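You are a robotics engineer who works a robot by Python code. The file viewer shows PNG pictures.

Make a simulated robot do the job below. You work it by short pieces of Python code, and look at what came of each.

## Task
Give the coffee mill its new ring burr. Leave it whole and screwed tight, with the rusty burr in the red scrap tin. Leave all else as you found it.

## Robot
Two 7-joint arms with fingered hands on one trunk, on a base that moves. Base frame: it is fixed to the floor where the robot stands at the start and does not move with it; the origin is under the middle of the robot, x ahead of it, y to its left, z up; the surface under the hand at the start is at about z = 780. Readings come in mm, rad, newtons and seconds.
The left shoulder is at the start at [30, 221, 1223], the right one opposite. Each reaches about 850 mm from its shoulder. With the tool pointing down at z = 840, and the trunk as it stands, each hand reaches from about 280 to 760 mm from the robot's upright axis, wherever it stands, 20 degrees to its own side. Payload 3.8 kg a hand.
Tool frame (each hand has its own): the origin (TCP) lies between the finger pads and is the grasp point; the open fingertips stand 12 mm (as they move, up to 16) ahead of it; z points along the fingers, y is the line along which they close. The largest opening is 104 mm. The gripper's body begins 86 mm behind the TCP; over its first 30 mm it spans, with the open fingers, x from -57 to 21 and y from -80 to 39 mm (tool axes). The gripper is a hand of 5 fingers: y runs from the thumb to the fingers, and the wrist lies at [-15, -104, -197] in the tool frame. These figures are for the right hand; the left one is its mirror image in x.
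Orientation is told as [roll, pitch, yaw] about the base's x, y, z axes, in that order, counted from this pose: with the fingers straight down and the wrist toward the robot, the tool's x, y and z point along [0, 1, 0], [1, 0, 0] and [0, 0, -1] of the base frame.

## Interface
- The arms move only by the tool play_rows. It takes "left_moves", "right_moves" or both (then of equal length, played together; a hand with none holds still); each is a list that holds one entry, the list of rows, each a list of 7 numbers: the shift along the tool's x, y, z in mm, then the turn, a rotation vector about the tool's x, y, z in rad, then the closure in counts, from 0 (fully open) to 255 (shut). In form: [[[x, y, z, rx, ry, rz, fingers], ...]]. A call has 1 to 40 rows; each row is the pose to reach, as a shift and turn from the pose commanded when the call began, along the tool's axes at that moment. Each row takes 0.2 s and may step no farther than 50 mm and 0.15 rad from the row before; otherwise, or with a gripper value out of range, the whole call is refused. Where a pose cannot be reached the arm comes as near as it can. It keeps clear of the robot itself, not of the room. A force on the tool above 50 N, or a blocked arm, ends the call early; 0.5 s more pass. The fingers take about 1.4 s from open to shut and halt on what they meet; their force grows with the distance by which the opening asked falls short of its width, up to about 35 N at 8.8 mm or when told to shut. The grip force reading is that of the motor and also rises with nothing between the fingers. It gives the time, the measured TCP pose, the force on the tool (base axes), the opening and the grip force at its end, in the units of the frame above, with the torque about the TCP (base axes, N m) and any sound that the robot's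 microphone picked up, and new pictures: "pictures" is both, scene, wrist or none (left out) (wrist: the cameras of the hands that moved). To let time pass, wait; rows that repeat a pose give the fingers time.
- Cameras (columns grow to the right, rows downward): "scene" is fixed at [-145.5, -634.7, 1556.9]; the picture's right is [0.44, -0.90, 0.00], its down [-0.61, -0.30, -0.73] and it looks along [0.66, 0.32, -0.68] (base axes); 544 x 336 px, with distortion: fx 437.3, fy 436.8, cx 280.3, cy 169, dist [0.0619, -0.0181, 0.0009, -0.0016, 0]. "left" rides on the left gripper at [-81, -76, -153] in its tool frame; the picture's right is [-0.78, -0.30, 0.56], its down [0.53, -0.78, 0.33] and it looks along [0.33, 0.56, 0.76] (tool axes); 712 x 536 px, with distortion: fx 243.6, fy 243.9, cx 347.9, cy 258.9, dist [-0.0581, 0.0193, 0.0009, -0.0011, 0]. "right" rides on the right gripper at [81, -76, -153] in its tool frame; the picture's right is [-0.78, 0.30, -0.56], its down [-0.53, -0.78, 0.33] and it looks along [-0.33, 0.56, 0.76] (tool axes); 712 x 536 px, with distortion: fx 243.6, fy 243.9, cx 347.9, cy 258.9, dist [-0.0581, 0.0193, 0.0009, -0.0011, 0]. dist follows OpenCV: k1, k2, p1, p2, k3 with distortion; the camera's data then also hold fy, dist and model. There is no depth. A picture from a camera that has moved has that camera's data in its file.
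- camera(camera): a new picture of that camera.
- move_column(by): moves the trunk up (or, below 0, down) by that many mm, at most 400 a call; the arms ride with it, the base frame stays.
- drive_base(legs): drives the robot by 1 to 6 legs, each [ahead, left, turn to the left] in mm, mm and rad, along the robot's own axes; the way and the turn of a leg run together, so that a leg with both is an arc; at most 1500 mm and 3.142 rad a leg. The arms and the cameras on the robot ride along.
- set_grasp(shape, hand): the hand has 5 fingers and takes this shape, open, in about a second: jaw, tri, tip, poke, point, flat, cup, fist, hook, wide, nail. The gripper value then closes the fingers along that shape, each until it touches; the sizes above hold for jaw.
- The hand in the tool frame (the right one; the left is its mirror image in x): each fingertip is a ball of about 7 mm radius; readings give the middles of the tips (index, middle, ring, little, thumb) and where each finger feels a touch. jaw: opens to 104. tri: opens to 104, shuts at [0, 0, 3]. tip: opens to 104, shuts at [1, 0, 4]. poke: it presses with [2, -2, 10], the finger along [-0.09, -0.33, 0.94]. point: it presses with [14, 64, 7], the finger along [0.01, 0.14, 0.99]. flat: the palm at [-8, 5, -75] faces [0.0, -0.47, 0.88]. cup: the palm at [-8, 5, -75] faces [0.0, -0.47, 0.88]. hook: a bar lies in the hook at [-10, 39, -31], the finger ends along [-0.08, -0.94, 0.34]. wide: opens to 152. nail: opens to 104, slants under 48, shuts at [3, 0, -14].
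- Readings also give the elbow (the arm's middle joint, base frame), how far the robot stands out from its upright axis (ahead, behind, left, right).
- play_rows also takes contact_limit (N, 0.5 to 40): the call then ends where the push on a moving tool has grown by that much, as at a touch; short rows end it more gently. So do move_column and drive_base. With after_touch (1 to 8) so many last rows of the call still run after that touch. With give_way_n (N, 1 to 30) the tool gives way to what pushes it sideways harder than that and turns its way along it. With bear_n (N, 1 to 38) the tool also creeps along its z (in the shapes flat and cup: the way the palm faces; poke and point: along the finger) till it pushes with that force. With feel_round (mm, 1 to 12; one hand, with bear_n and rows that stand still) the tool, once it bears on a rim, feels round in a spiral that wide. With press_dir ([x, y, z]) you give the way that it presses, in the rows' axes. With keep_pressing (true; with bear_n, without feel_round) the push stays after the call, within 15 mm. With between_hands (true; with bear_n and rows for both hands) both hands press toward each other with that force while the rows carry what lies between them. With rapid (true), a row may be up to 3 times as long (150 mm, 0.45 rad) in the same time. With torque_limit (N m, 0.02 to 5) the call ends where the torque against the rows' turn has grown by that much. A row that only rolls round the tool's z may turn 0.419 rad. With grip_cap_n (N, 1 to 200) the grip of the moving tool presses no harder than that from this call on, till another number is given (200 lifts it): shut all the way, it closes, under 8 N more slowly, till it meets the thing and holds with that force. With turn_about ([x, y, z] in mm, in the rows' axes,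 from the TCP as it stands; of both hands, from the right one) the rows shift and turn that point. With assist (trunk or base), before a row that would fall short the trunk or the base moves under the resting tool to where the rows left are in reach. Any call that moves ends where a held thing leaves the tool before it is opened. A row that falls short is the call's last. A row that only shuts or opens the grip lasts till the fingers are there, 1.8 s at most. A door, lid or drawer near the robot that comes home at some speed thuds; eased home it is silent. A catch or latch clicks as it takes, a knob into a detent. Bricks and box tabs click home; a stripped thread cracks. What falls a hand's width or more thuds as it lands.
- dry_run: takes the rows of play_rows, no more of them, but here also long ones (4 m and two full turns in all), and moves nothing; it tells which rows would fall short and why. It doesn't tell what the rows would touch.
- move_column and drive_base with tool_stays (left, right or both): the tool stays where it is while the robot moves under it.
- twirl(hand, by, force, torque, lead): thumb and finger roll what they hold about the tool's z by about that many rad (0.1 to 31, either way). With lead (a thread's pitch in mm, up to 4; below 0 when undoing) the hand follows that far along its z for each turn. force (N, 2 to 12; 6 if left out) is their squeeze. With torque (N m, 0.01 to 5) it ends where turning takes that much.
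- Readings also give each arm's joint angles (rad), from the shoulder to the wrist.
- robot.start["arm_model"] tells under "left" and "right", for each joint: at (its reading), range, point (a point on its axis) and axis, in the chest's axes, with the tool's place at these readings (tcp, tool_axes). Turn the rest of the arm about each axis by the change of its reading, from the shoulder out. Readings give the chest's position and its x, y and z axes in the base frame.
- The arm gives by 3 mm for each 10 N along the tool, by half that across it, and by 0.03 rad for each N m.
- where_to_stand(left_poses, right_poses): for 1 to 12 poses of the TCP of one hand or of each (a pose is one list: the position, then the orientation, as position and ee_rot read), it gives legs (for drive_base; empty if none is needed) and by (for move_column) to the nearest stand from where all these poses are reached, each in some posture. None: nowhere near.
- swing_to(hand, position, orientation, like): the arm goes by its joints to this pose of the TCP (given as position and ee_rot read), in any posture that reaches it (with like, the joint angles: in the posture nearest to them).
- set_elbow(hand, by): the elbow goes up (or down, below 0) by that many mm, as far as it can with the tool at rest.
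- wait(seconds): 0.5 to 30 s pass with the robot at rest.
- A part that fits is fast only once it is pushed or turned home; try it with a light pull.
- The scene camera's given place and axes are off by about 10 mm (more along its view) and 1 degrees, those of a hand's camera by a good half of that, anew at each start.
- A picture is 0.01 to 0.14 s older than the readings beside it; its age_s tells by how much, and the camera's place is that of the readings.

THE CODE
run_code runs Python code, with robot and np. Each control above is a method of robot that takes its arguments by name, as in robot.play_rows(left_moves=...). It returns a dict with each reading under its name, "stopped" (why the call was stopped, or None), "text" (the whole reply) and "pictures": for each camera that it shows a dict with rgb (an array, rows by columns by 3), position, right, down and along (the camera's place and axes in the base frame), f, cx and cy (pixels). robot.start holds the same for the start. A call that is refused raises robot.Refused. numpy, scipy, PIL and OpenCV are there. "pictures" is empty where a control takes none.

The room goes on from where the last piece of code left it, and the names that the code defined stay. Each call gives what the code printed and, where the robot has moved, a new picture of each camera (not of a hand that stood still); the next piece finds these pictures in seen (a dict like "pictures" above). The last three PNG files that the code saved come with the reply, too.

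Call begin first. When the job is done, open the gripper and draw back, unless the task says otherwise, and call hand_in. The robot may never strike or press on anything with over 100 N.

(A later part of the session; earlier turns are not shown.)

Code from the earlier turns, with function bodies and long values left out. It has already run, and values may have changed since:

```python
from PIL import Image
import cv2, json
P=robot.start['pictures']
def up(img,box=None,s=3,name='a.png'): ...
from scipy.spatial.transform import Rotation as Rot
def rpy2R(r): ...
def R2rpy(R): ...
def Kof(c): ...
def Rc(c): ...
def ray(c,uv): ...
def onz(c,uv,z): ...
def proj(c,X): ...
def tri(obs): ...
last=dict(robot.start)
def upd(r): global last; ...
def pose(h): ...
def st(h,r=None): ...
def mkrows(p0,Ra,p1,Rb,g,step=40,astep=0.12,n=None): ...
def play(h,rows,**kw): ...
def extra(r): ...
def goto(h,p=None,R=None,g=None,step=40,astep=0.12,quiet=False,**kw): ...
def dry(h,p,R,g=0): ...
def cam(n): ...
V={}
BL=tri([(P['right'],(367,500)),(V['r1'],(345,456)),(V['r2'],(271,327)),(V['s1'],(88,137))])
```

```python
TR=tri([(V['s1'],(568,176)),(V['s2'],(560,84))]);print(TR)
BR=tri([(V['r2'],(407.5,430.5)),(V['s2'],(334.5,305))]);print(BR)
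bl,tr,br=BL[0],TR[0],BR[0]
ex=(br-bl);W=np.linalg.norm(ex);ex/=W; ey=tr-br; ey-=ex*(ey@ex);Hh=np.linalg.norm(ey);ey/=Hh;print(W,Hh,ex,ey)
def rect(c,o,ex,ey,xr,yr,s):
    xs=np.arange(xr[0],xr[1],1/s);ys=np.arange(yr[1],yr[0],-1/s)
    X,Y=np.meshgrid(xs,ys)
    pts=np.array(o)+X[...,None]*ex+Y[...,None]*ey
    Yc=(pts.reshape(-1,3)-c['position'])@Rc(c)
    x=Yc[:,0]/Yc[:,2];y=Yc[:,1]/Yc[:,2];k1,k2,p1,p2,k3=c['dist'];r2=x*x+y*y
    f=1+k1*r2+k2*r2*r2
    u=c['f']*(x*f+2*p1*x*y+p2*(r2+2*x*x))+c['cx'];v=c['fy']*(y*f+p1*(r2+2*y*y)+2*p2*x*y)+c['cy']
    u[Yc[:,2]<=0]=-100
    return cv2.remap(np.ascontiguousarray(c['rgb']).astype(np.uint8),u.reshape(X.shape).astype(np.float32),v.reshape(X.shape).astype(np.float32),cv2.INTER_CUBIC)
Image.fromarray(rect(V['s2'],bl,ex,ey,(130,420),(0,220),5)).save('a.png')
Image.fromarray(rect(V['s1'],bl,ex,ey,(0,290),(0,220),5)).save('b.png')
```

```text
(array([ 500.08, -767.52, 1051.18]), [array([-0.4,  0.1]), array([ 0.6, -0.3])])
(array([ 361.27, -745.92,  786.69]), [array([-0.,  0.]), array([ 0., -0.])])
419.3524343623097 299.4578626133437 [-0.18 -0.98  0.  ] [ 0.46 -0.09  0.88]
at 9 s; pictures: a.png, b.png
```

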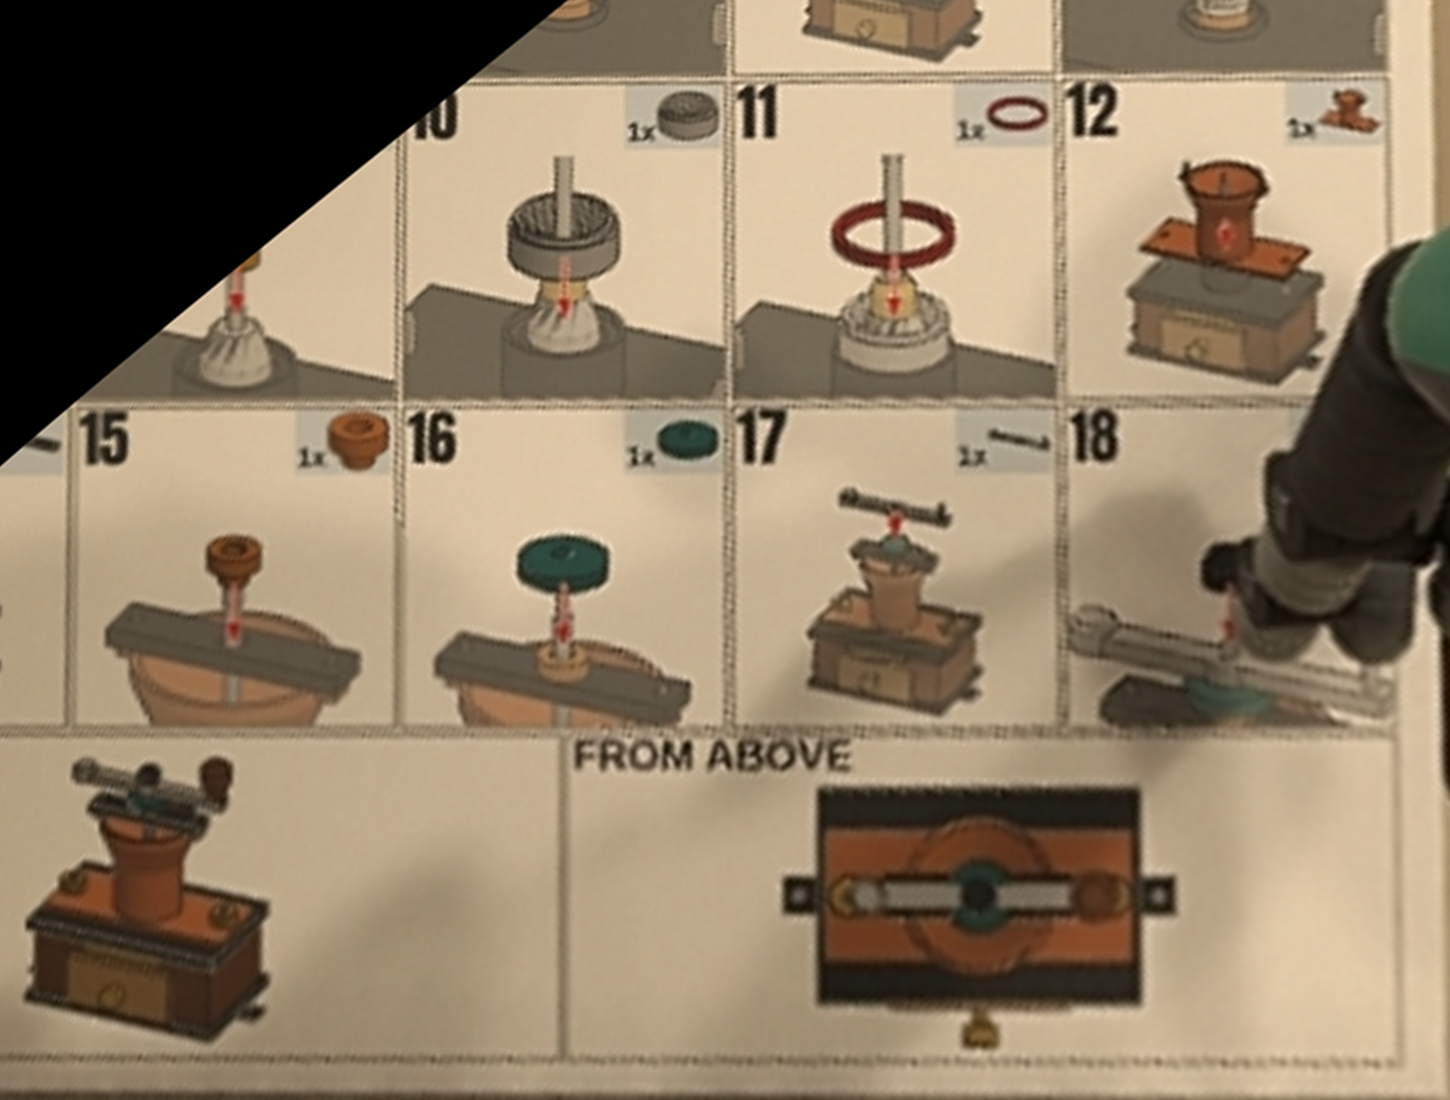

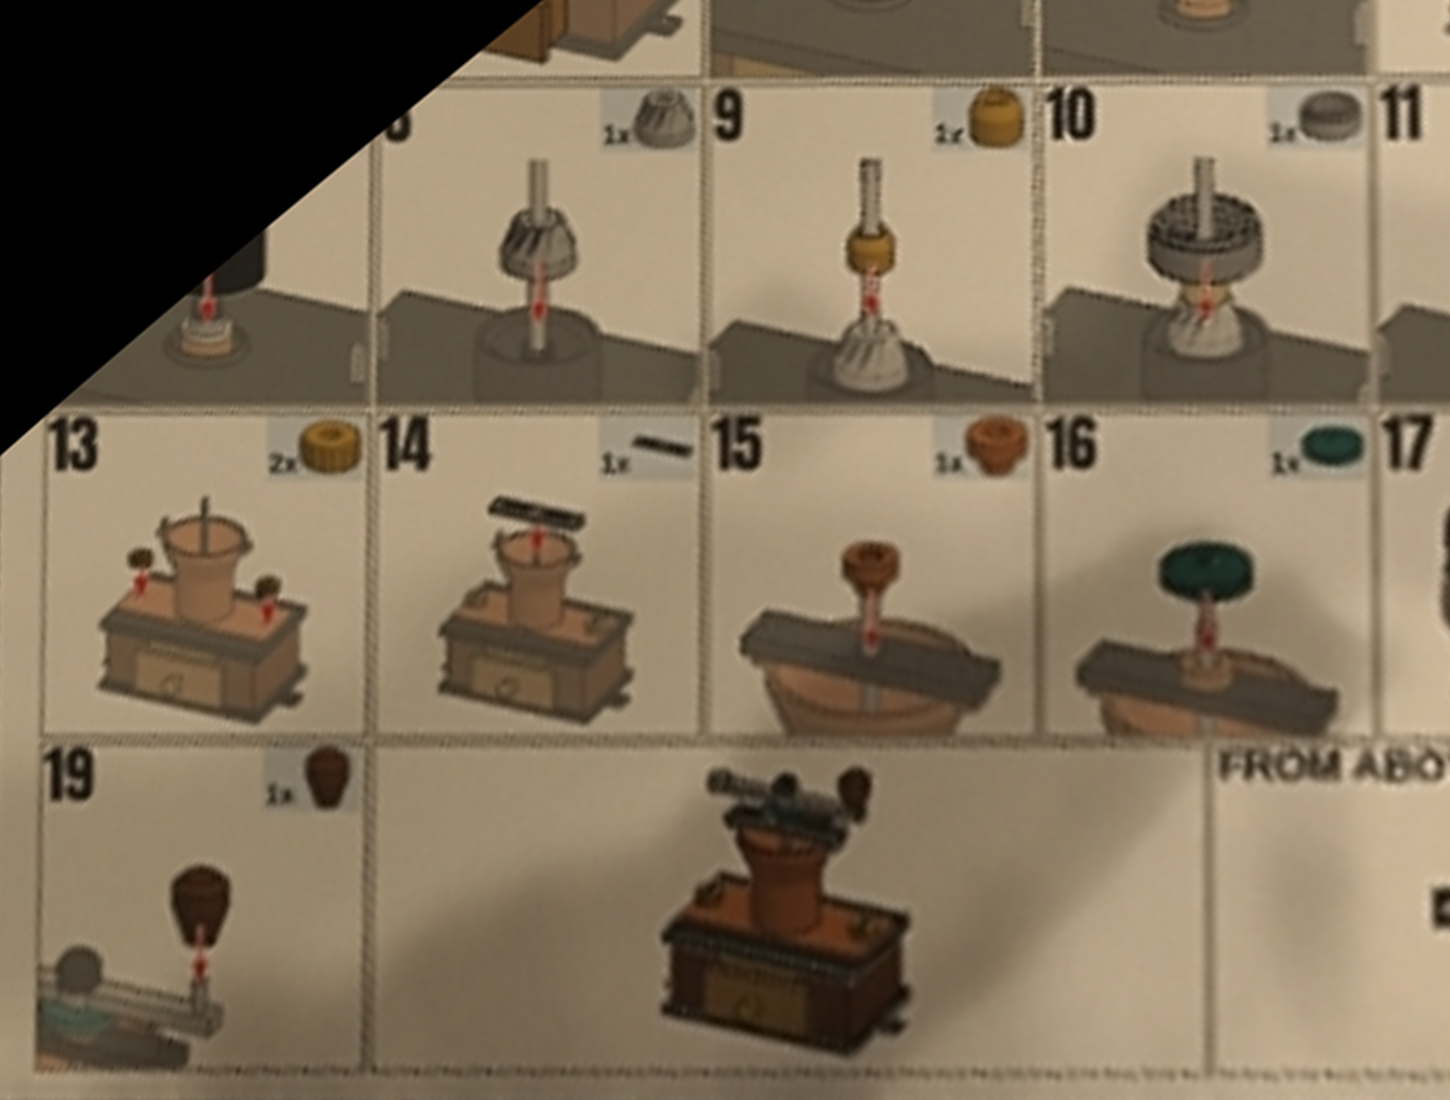

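```python
goto('right',[300,-715,850],[0,0,-0.15])
V['s3']=cam('right')
Image.fromarray(rect(V['s3'],bl,ex,ey,(200,420),(0,160),7)).save('a.png')
goto('right',[340,-540,930],[0,0,-0.15])
goto('right',[340,-520,890],[0,0,-0.15])
V['s4']=cam('right')
Image.fromarray(rect(V['s4'],bl,ex,ey,(0,220),(0,160),7)).save('b.png')
goto('right',[380,-500,1000],[0,0,-0.15])
V['s5']=cam('right')
Image.fromarray(rect(V['s5'],bl,ex,ey,(0,300),(130,300),5)).save('c.png')
```

```text
right pos [ 299.6 -715.   851.6] rot [-0.011, -0.005, -0.153] F [0.0, 0.6, 0.1] M [0.01, 0.01, 0.01] gap 103.5 gf 0.1 stop: None
  | right joints allow a turn about the tool's z of: [0.175, -0.349]
right pos [ 338.8 -539.7  928.5] rot [-0.006, 0.004, -0.142] F [0.0, -0.7, -0.9] M [0.0, -0.04, -0.02] gap 103.5 gf 0.1 stop: None
  | right joints allow a turn about the tool's z of: [0.0, 0.0]
right pos [ 340.8 -521.8  891.1] rot [0.009, 0.003, -0.152] F [-0.4, -1.4, 0.4] M [-0.01, -0.03, 0.02] gap 103.5 gf 0.1 stop: None
  | right joints allow a turn about the tool's z of: [0.0, 0.0]
right pos [ 379.8 -498.6 1002.2] rot [-0.002, -0.004, -0.154] F [-0.1, 0.2, 0.0] M [0.02, -0.02, 0.01] gap 103.5 gf 0.0 stop: None
  | right joints allow a turn about the tool's z of: [1.745, -3.142]
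at 13 s; pictures: scene, right, a.png, b.png, c.png
```

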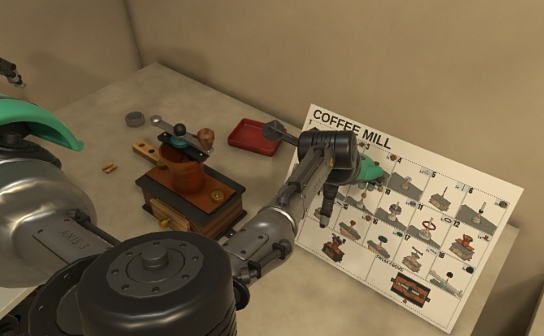

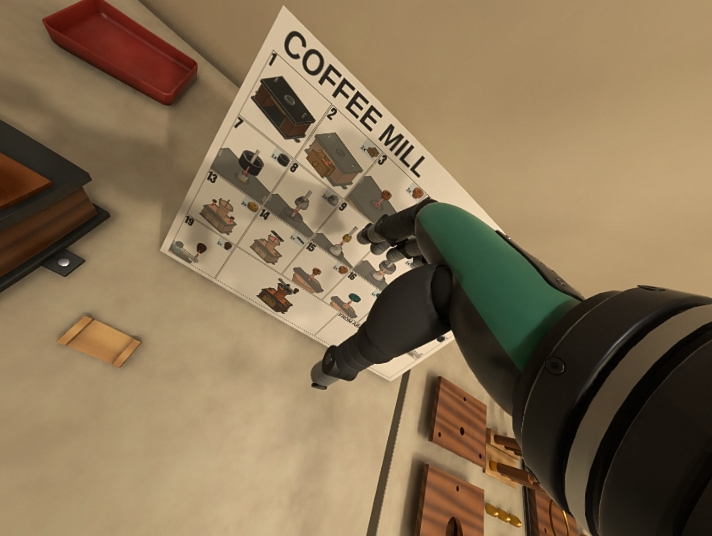

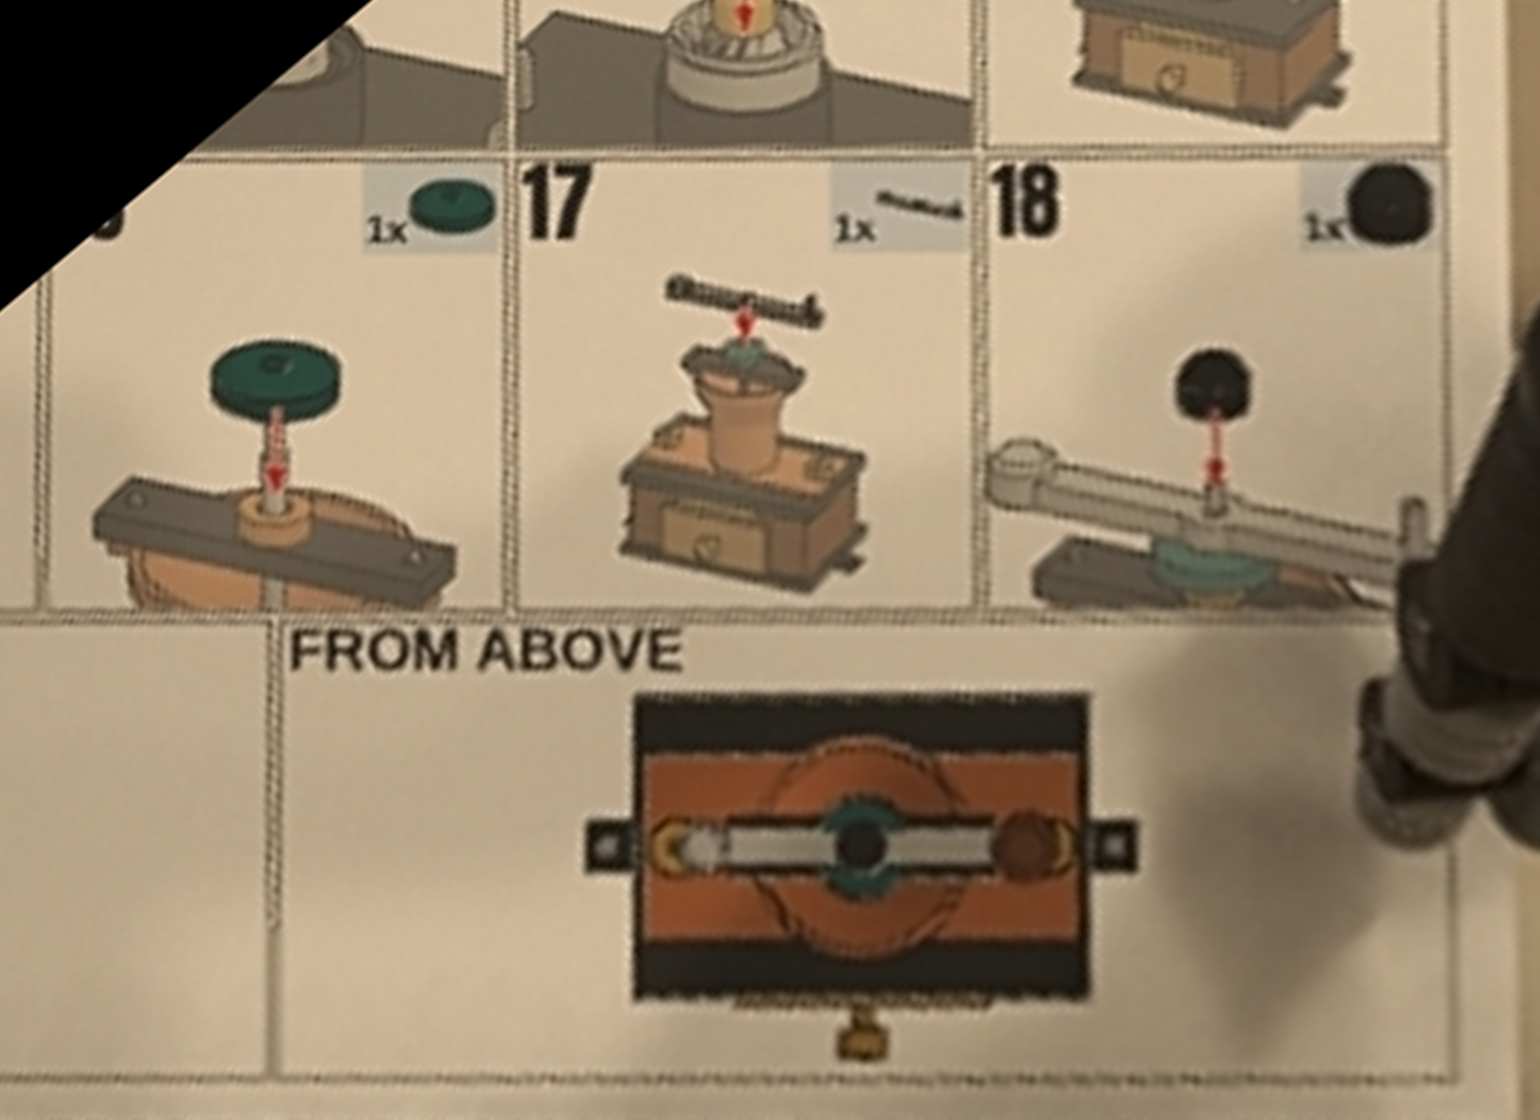

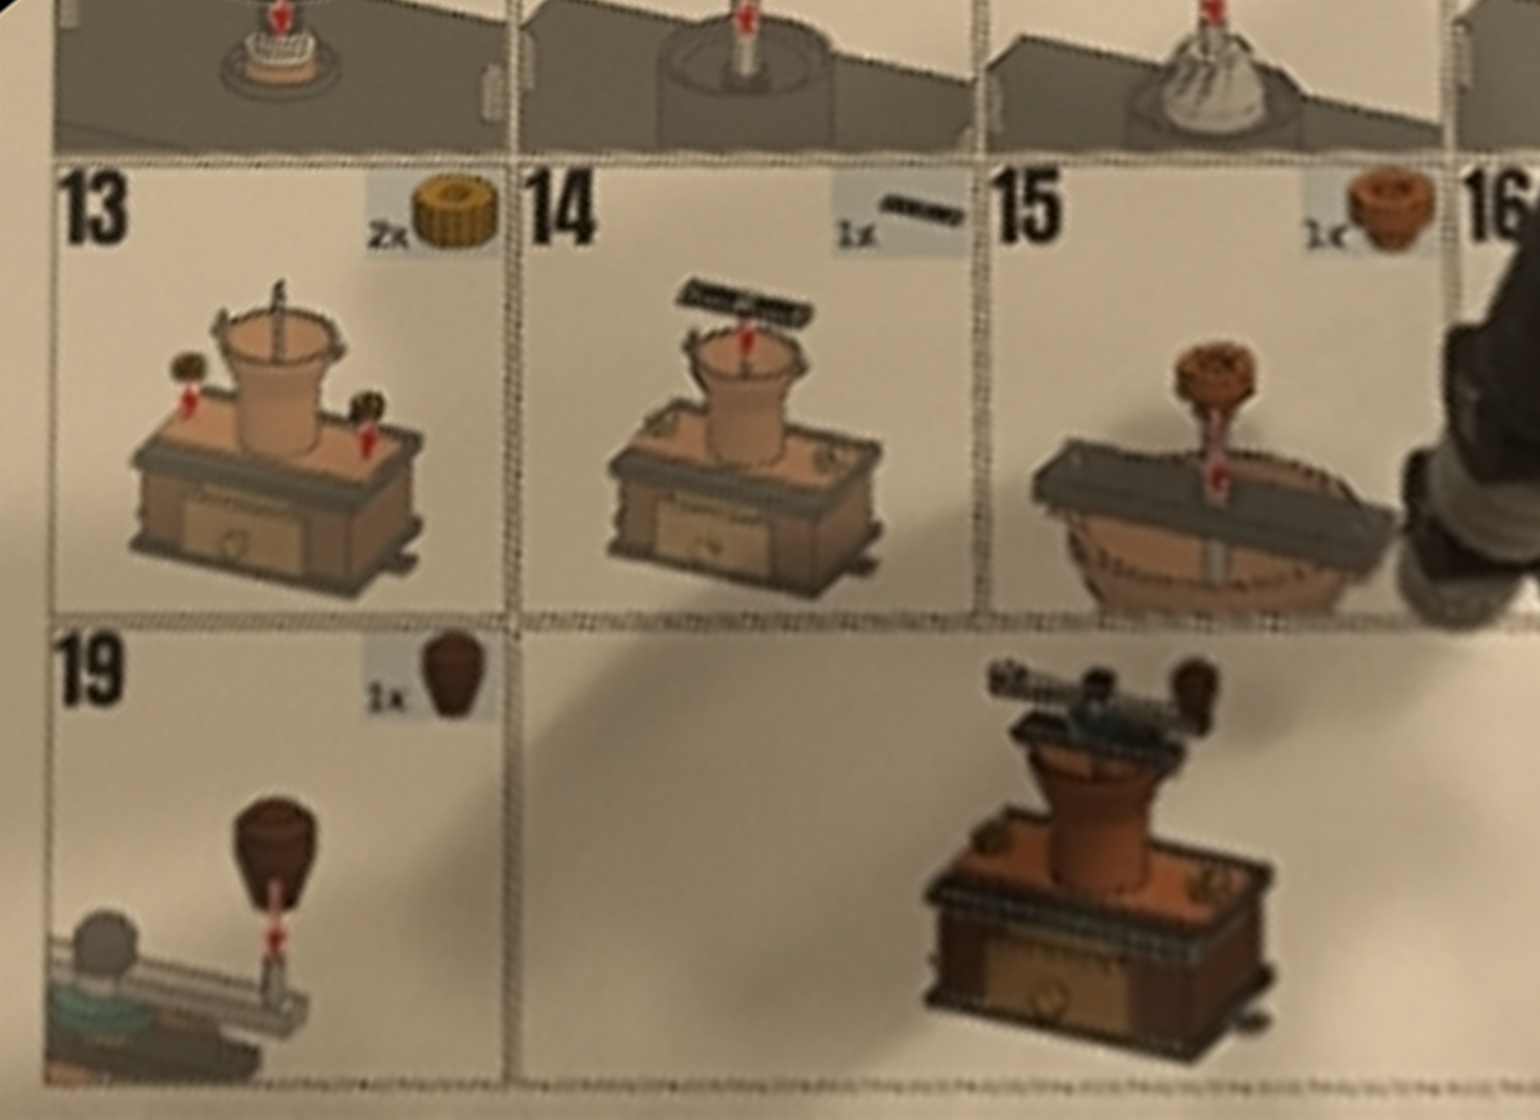

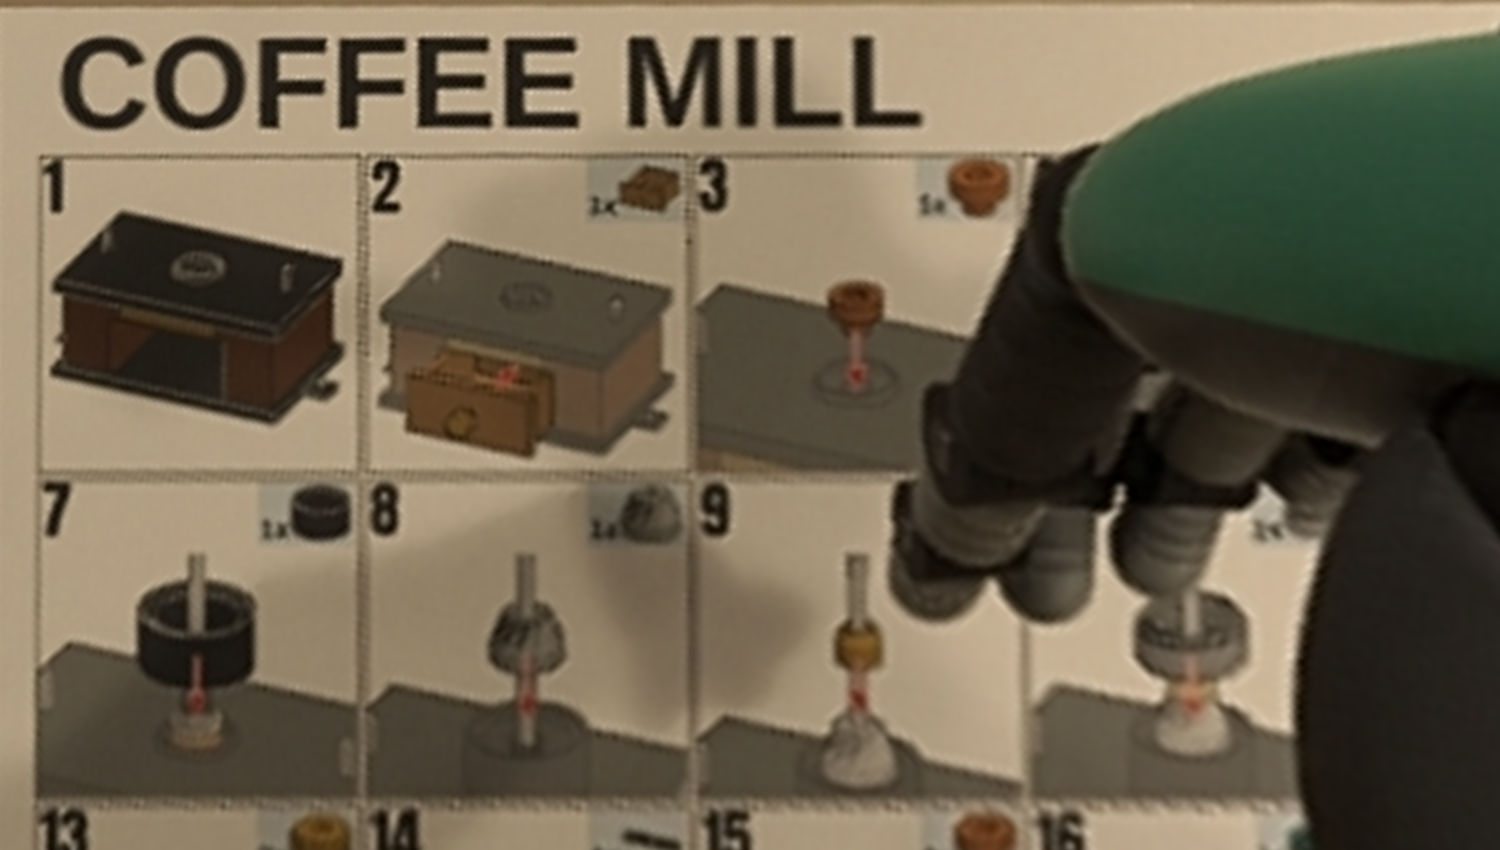

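```python
def snap(name,h='right'):
    r=robot.camera(camera=h); upd(r); c=dict(r['pictures'][h]); c['tp'],c['tR']=pose(h); c['hand']=h; c['tips']=last[h+'_fingertips']; V[name]=c; return c
r=robot.camera(camera='right'); print(r['text'][:300])
poses=[([360,-560,1000],[0,0,-0.6]),([360,-600,1000],[0,0,-1.0]),([360,-600,980],[0,-0.4,-0.7]),([370,-580,980],[0.35,-0.4,-0.3]),([370,-560,980],[0.3,-0.1,0.3]),([380,-560,980],[-0.3,-0.1,0.2]),([380,-600,980],[-0.3,-0.5,-0.3])]
for i,(p,o) in enumerate(poses):
    goto('right',p,o); robot.wait(seconds=0.5); snap('c%d'%i)
def sheetimg(names,name='a.png',s=0.6,cols=3):
    ims=[cv2.resize(np.asarray(V[n]['rgb']),None,fx=s,fy=s,interpolation=cv2.INTER_AREA) for n in names]
    while len(ims)%cols: ims.append(ims[0]*0)
    Image.fromarray(np.vstack([np.hstack(ims[i:i+cols]) for i in range(0,len(ims),cols)])).save(name)
sheetimg(['c%d'%i for i in range(7)])
```

```text
taken
right pos [ 359.9 -560.9  999.6] rot [0.004, 0.003, -0.603] F [0.2, -0.5, 0.1] M [0.03, -0.05, 0.0] gap 103.5 gf 0.0 stop: None
  | right joints allow a turn about the tool's z of: [1.571, -2.618]
right pos [ 361.6 -599.9  998.3] rot [-0.004, 0.002, -0.998] F [0.0, 0.6, 0.5] M [-0.01, 0.02, -0.01] gap 103.5 gf 0.0 stop: None
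  | right joints allow a turn about the tool's z of: [1.222, -2.793]
right pos [ 359.1 -599.8  980.3] rot [-0.001, -0.405, -0.694] F [1.2, -0.2, 0.0] M [0.01, -0.03, -0.01] gap 103.5 gf 0.0 stop: None
  | right joints allow a turn about the tool's z of: [2.094, -5.934]
right pos [ 370.4 -580.8  979.9] rot [0.348, -0.399, -0.307] F [0.5, 0.7, -0.6] M [-0.03, 0.03, -0.03] gap 103.5 gf 0.0 stop: None
  | right joints allow a turn about the tool's z of: [3.142, -5.76]
right pos [ 369.3 -559.2  980.7] rot [0.303, -0.101, 0.306] F [0.3, -0.5, -1.0] M [0.01, 0.02, 0.01] gap 103.5 gf 0.1 stop: None
  | right joints allow a turn about the tool's z of: [1.222, -1.047]
right pos [ 380.7 -560.3  980.8] rot [-0.298, -0.107, 0.2] F [0.9, 0.5, 0.5] M [0.02, 0.01, 0.0] gap 103.5 gf 0.0 stop: None
  | right joints allow a turn about the tool's z of: [2.967, -6.109]
right pos [ 379.6 -601.6  978.8] rot [-0.308, -0.495, -0.3] F [-0.6, 0.1, 0.2] M [-0.05, 0.0, -0.01] gap 103.5 gf 0.1 stop: None
  | right joints allow a turn about the tool's z of: [2.269, -0.524]
at 27 s; pictures: scene, right, a.png
```

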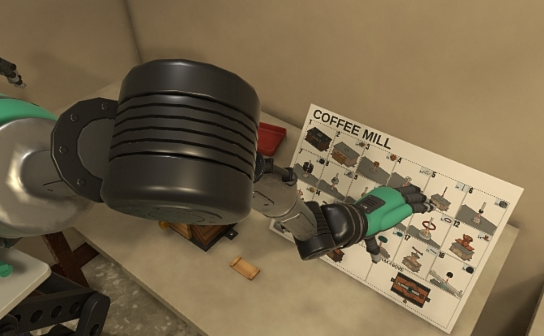

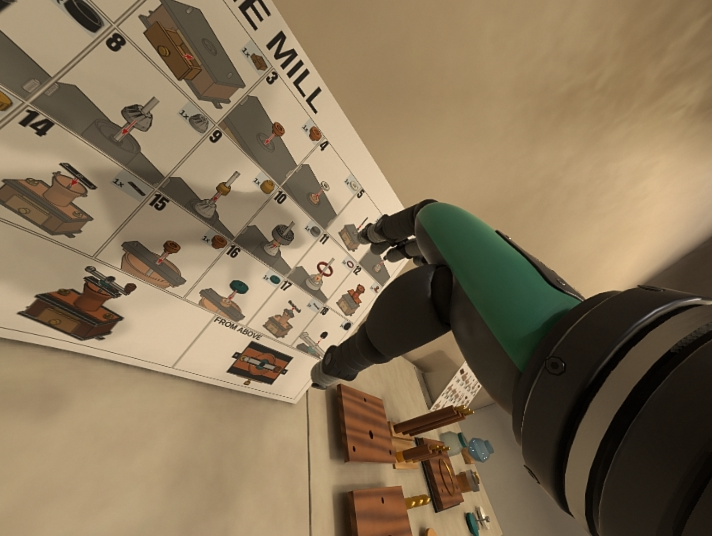

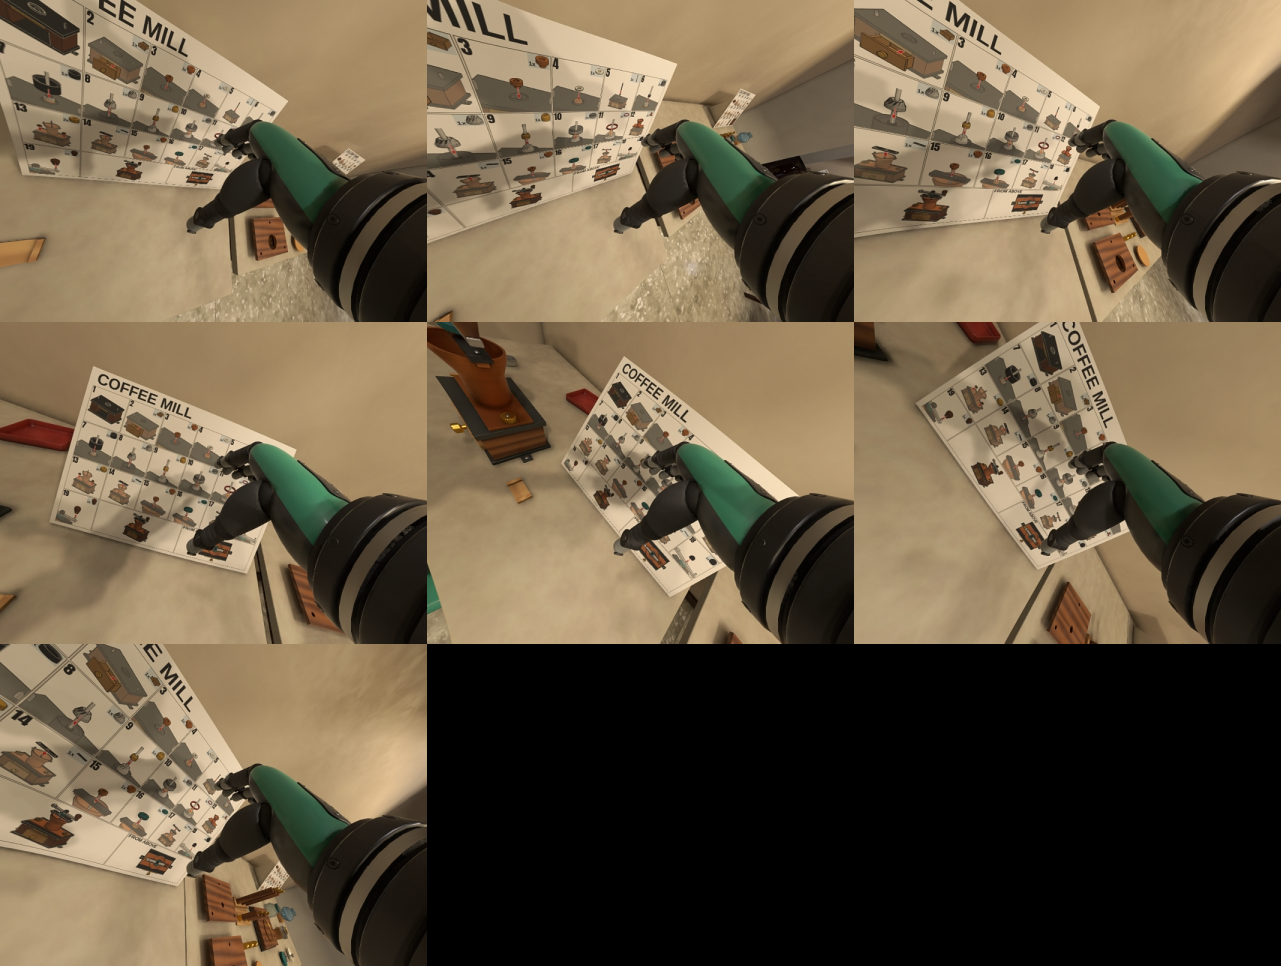

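```python
from scipy.optimize import least_squares
# nominal mount from a snap
c=V['c0']; 
MOUNT={'right':(c['tR'].T@(c['position']-c['tp']), c['tR'].T@Rc(c))}
for n in ['c0','c1','c2','c3','c4','c5','c6']:
    c=V[n]; print(c['tR'].T@(c['position']-c['tp']), Rot.from_matrix(MOUNT['right'][1].T@c['tR'].T@Rc(c)).as_rotvec()*1000)
handmask=np.zeros((536,712),np.uint8)
cv2.fillPoly(handmask,[np.array([(350,235),(375,210),(425,192),(470,202),(590,280),(712,278),(712,536),(520,536),(505,430),(445,340),(380,360),(320,398),(303,372),(350,325),(385,270),(352,255)])],255)
names=['r2','s1','s2','s3','s4','s5']+['c%d'%i for i in range(7)]
sc=2.0
RI={};RM={}
for n in names:
    c=V[n]
    g=cv2.cvtColor(rect(c,bl,ex,ey,(-10,430),(-10,310),sc),cv2.COLOR_RGB2GRAY).astype(np.float32)
    m=dict(c); m['rgb']=np.dstack([255-handmask]*3)
    RM[n]=rect(m,bl,ex,ey,(-10,430),(-10,310),sc)[...,0]>250
    g=np.log(g+10); RI[n]=cv2.GaussianBlur(g,(0,0),1.5)-cv2.GaussianBlur(g,(0,0),8)
def r2w(u,v): return bl+(u/sc-10)*ex+(310-v/sc)*ey
tracks=[]
hw=22;sr=18
for v in range(70,590,40):
  for u in range(60,830,40):
    X=r2w(u,v)
    ok=[n for n in names if RM[n][v-hw-sr:v+hw+sr+1,u-hw-sr:u+hw+sr+1].all()]
    if len(ok)<3: continue
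    def res(n):
        a=proj(V[n],[X,X+ex,X+ey]); return np.linalg.svd(np.array([a[1]-a[0],a[2]-a[0]]))[1][1]
    rs={n:res(n) for n in ok}; ok=[n for n in ok if rs[n]>0.55]
    if len(ok)<3: continue
    ref=max(ok,key=lambda n:rs[n]); T=RI[ref][v-hw:v+hw+1,u-hw:u+hw+1]
    gx,gy=np.gradient(T); ev=np.linalg.eigvalsh([[np.mean(gx*gx),np.mean(gx*gy)],[np.mean(gx*gy),np.mean(gy*gy)]])
    if ev[0]<1e-4: continue
    tr_={}
    for n in ok:
        m=cv2.matchTemplate(RI[n][v-hw-sr:v+hw+sr+1,u-hw-sr:u+hw+sr+1],T,cv2.TM_CCOEFF_NORMED)
        _,mx,_,(i,j)=cv2.minMaxLoc(m)
        if mx<0.85 or min(i,j)==0 or max(i,j)==2*sr: continue
        di=0.5*(m[j,i-1]-m[j,i+1])/(m[j,i-1]-2*m[j,i]+m[j,i+1]); dj=0.5*(m[j-1,i]-m[j+1,i])/(m[j-1,i]-2*m[j,i]+m[j+1,i])
        tr_[n]=proj(V[n],r2w(u+i+di-sr,v+j+dj-sr))
    if len(tr_)>=3: tracks.append(((u/sc-10,310-v/sc),tr_))
print(len(tracks),{n:sum(n in t[1] for t in tracks) for n in names})
```

```text
[  82.05  -76.32 -151.64] [-0. -0.  0.]
[  81.44  -77.33 -152.07] [ 1.83 -1.7   0.03]
[  81.11  -75.72 -152.55] [-4.    1.44  2.41]
[  83.25  -77.15 -152.86] [-2.63 -0.71  5.36]
[  81.26  -76.55 -152.06] [-0.46 -0.56  2.64]
[  82.37  -76.58 -151.95] [-2.71 -3.91  1.51]
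[  81.93  -76.76 -154.33] [-3.57 -2.63  3.24]
194 {'r2': 0, 's1': 111, 's2': 83, 's3': 44, 's4': 93, 's5': 94, 'c0': 121, 'c1': 88, 'c2': 117, 'c3': 130, 'c4': 79, 'c5': 114, 'c6': 119}
at 27 s; pictures: none, as the robot has not moved
```

```python
from scipy.sparse import lil_matrix
def projfast(c,pos,R,X):
    Yc=(X-pos)@R
    x=Yc[:,0]/Yc[:,2];y=Yc[:,1]/Yc[:,2];k1,k2,p1,p2,k3=c['dist'];r2=x*x+y*y
    f=1+k1*r2+k2*r2*r2
    return np.c_[c['f']*(x*f+2*p1*x*y+p2*(r2+2*x*x))+c['cx'],c['fy']*(y*f+p1*(r2+2*y*y)+2*p2*x*y)+c['cy']]
nm=[n for n in names if n!='r2']
obs={n:([i for i,t in enumerate(tracks) if n in t[1]],np.array([t[1][n] for t in tracks if n in t[1]])) for n in nm}
ez=np.cross(ex,ey)
N=len(tracks)
def unpack(x): return x[:6],x[6:9],x[9:9+6*len(nm)].reshape(-1,6),x[9+6*len(nm):].reshape(-1,2)
def fun(x):
    m,pl,vs,pt=unpack(x)
    X=bl+pt[:,:1]*ex+pt[:,1:]*ey+(pl[0]+pl[1]*(pt[:,:1]-200)/200+pl[2]*(pt[:,1:]-150)/150)*ez
    out=[]
    for k,n in enumerate(nm):
        c=V[n];R=Rc(c);pos=c['position']+R@m[:3]
        R=R@Rot.from_rotvec(m[3:]/1000).as_matrix()
        tcp=c['position']+Rc(c)@np.array([0,34,186.])
        dR=Rot.from_rotvec(vs[k,3:]/1000).as_matrix()
        pos=tcp+dR@(pos-tcp)+vs[k,:3];R=dR@R
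        out.append(((projfast(c,pos,R,X[obs[n][0]])-obs[n][1])/0.2).ravel())
    out.append((vs/np.array([.5,.5,.5,2,2,2])).ravel()); out.append(m/np.array([5,5,5,10,10,10]))
    return np.concatenate(out)
x0=np.r_[np.zeros(9+6*len(nm)),np.array([t[0] for t in tracks]).ravel()]
sol=least_squares(fun,x0,loss='soft_l1',f_scale=2,max_nfev=25)
m,pl,vs,pt=unpack(sol.x);print(m,pl);print(vs);print(np.std(sol.fun[:-80])*0.2)
cov=np.linalg.inv(sol.jac.T@sol.jac);print(np.sqrt(np.diag(cov))[:9])
```

```text
[  1.42   7.49  -1.39  -2.01 -13.48  -8.73] [ 3.34 -0.62 -5.3 ]
[[ 1.28  0.53 -0.52  0.97  0.77  0.66]
 [-0.98  1.75 -0.39  3.12  0.31  1.71]
 [ 0.16 -0.84 -0.17  0.22  0.41 -0.47]
 [ 0.58  0.41  0.22 -0.12  0.3   0.2 ]
 [-0.54 -0.5   0.51 -0.55  0.63  0.54]
 [-0.32  0.07  0.06 -0.81  0.57 -2.56]
 [-0.84 -0.31  1.16 -0.98 -0.11 -1.74]
 [ 0.17  0.6   0.27 -0.7  -0.98  0.17]
 [ 0.23 -1.25  0.27 -0.65 -0.11  1.61]
 [ 0.04  0.07 -0.39 -0.89  1.36 -0.88]
 [-0.42 -0.55 -0.07 -0.46 -0.32  0.02]
 [ 0.83  0.29 -0.73 -1.29 -1.04  1.56]]
0.07112370804700242
[0.6  0.58 0.64 1.47 1.74 1.73 0.64 0.39 0.24]
at 27 s; pictures: none, as the robot has not moved
```

```python
CAL={'right':m.copy(),'left':np.zeros(6)}
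def fix(c,h=None):
    h=h or c.get('hand','right')
    if c.get('fixed'): return c
    d=dict(c); R=Rc(c); mm=CAL[h]
    d['position']=c['position']+R@mm[:3]; R=R@Rot.from_rotvec(mm[3:]/1000).as_matrix()
    d['right'],d['down'],d['along']=R.T; d['fixed']=True; d['raw']=c
    return d
def F(n): return fix(V[n])
goto('right',[360,-520,1060],[0,0,0])
goto('right',[420,-340,1080],[0,0,0]); robot.wait(seconds=0.5); snap('m1')
goto('right',[480,-230,1090],[0,0,0]); robot.wait(seconds=0.5); snap('m2')
goto('right',[360,-200,1090],[0,0,0]); robot.wait(seconds=0.5); snap('m3')
up(V['m1']['rgb'],(0,60,330,400),4,'a.png');up(V['m2']['rgb'],(60,200,390,536),4,'b.png');up(V['m3']['rgb'],(60,100,390,400),4,'c.png')
```

```text
right pos [ 359.3 -518.4 1060.3] rot [-0.002, -0.003, 0.004] F [-0.1, -0.1, 0.4] M [0.01, -0.02, -0.03] gap 103.5 gf 0.1 stop: None
  | right joints allow a turn about the tool's z of: [0.175, -1.745]
right pos [ 400.5 -404.4 1073.3] rot [0.005, 0.002, 0.0] F [-0.5, 0.1, -0.6] M [0.01, -0.02, -0.02] gap 103.5 gf 0.1 stop: None
  | right hand out of reach, approached as far as the arm can: row 4 (row 4: joint 2, 7 at its end (1 is at the shoulder); short by 30.0 mm and 0.017 rad) / right joints allow a turn about the tool's z of: [0.0, -1.92]
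right pos [ 405.3 -396.2 1074.5] rot [0.021, -0.004, 0.01] F [-0.2, 0.2, -0.2] M [0.0, 0.01, 0.03] gap 103.5 gf 0.0 stop: None
  | right hand out of reach, approached as far as the arm can: row 1 (row 1: joint 2, 7 at its end (1 is at the shoulder); short by 30.0 mm and 0.017 rad) / right joints allow a turn about the tool's z of: [0.0, -6.283]
right pos [ 402.7 -389.1 1073.5] rot [0.027, 0.001, 0.027] F [0.0, -0.3, -0.5] M [0.03, -0.05, 0.01] gap 103.5 gf 0.1 stop: None
  | right hand out of reach, approached as far as the arm can: row 1 (row 1: joint 2, 7 at its end (1 is at the shoulder); short by 25.0 mm and 0.017 rad) / right joints allow a turn about the tool's z of: [0.0, -1.92]
at 33 s; pictures: scene, right, a.png, b.png, c.png
```

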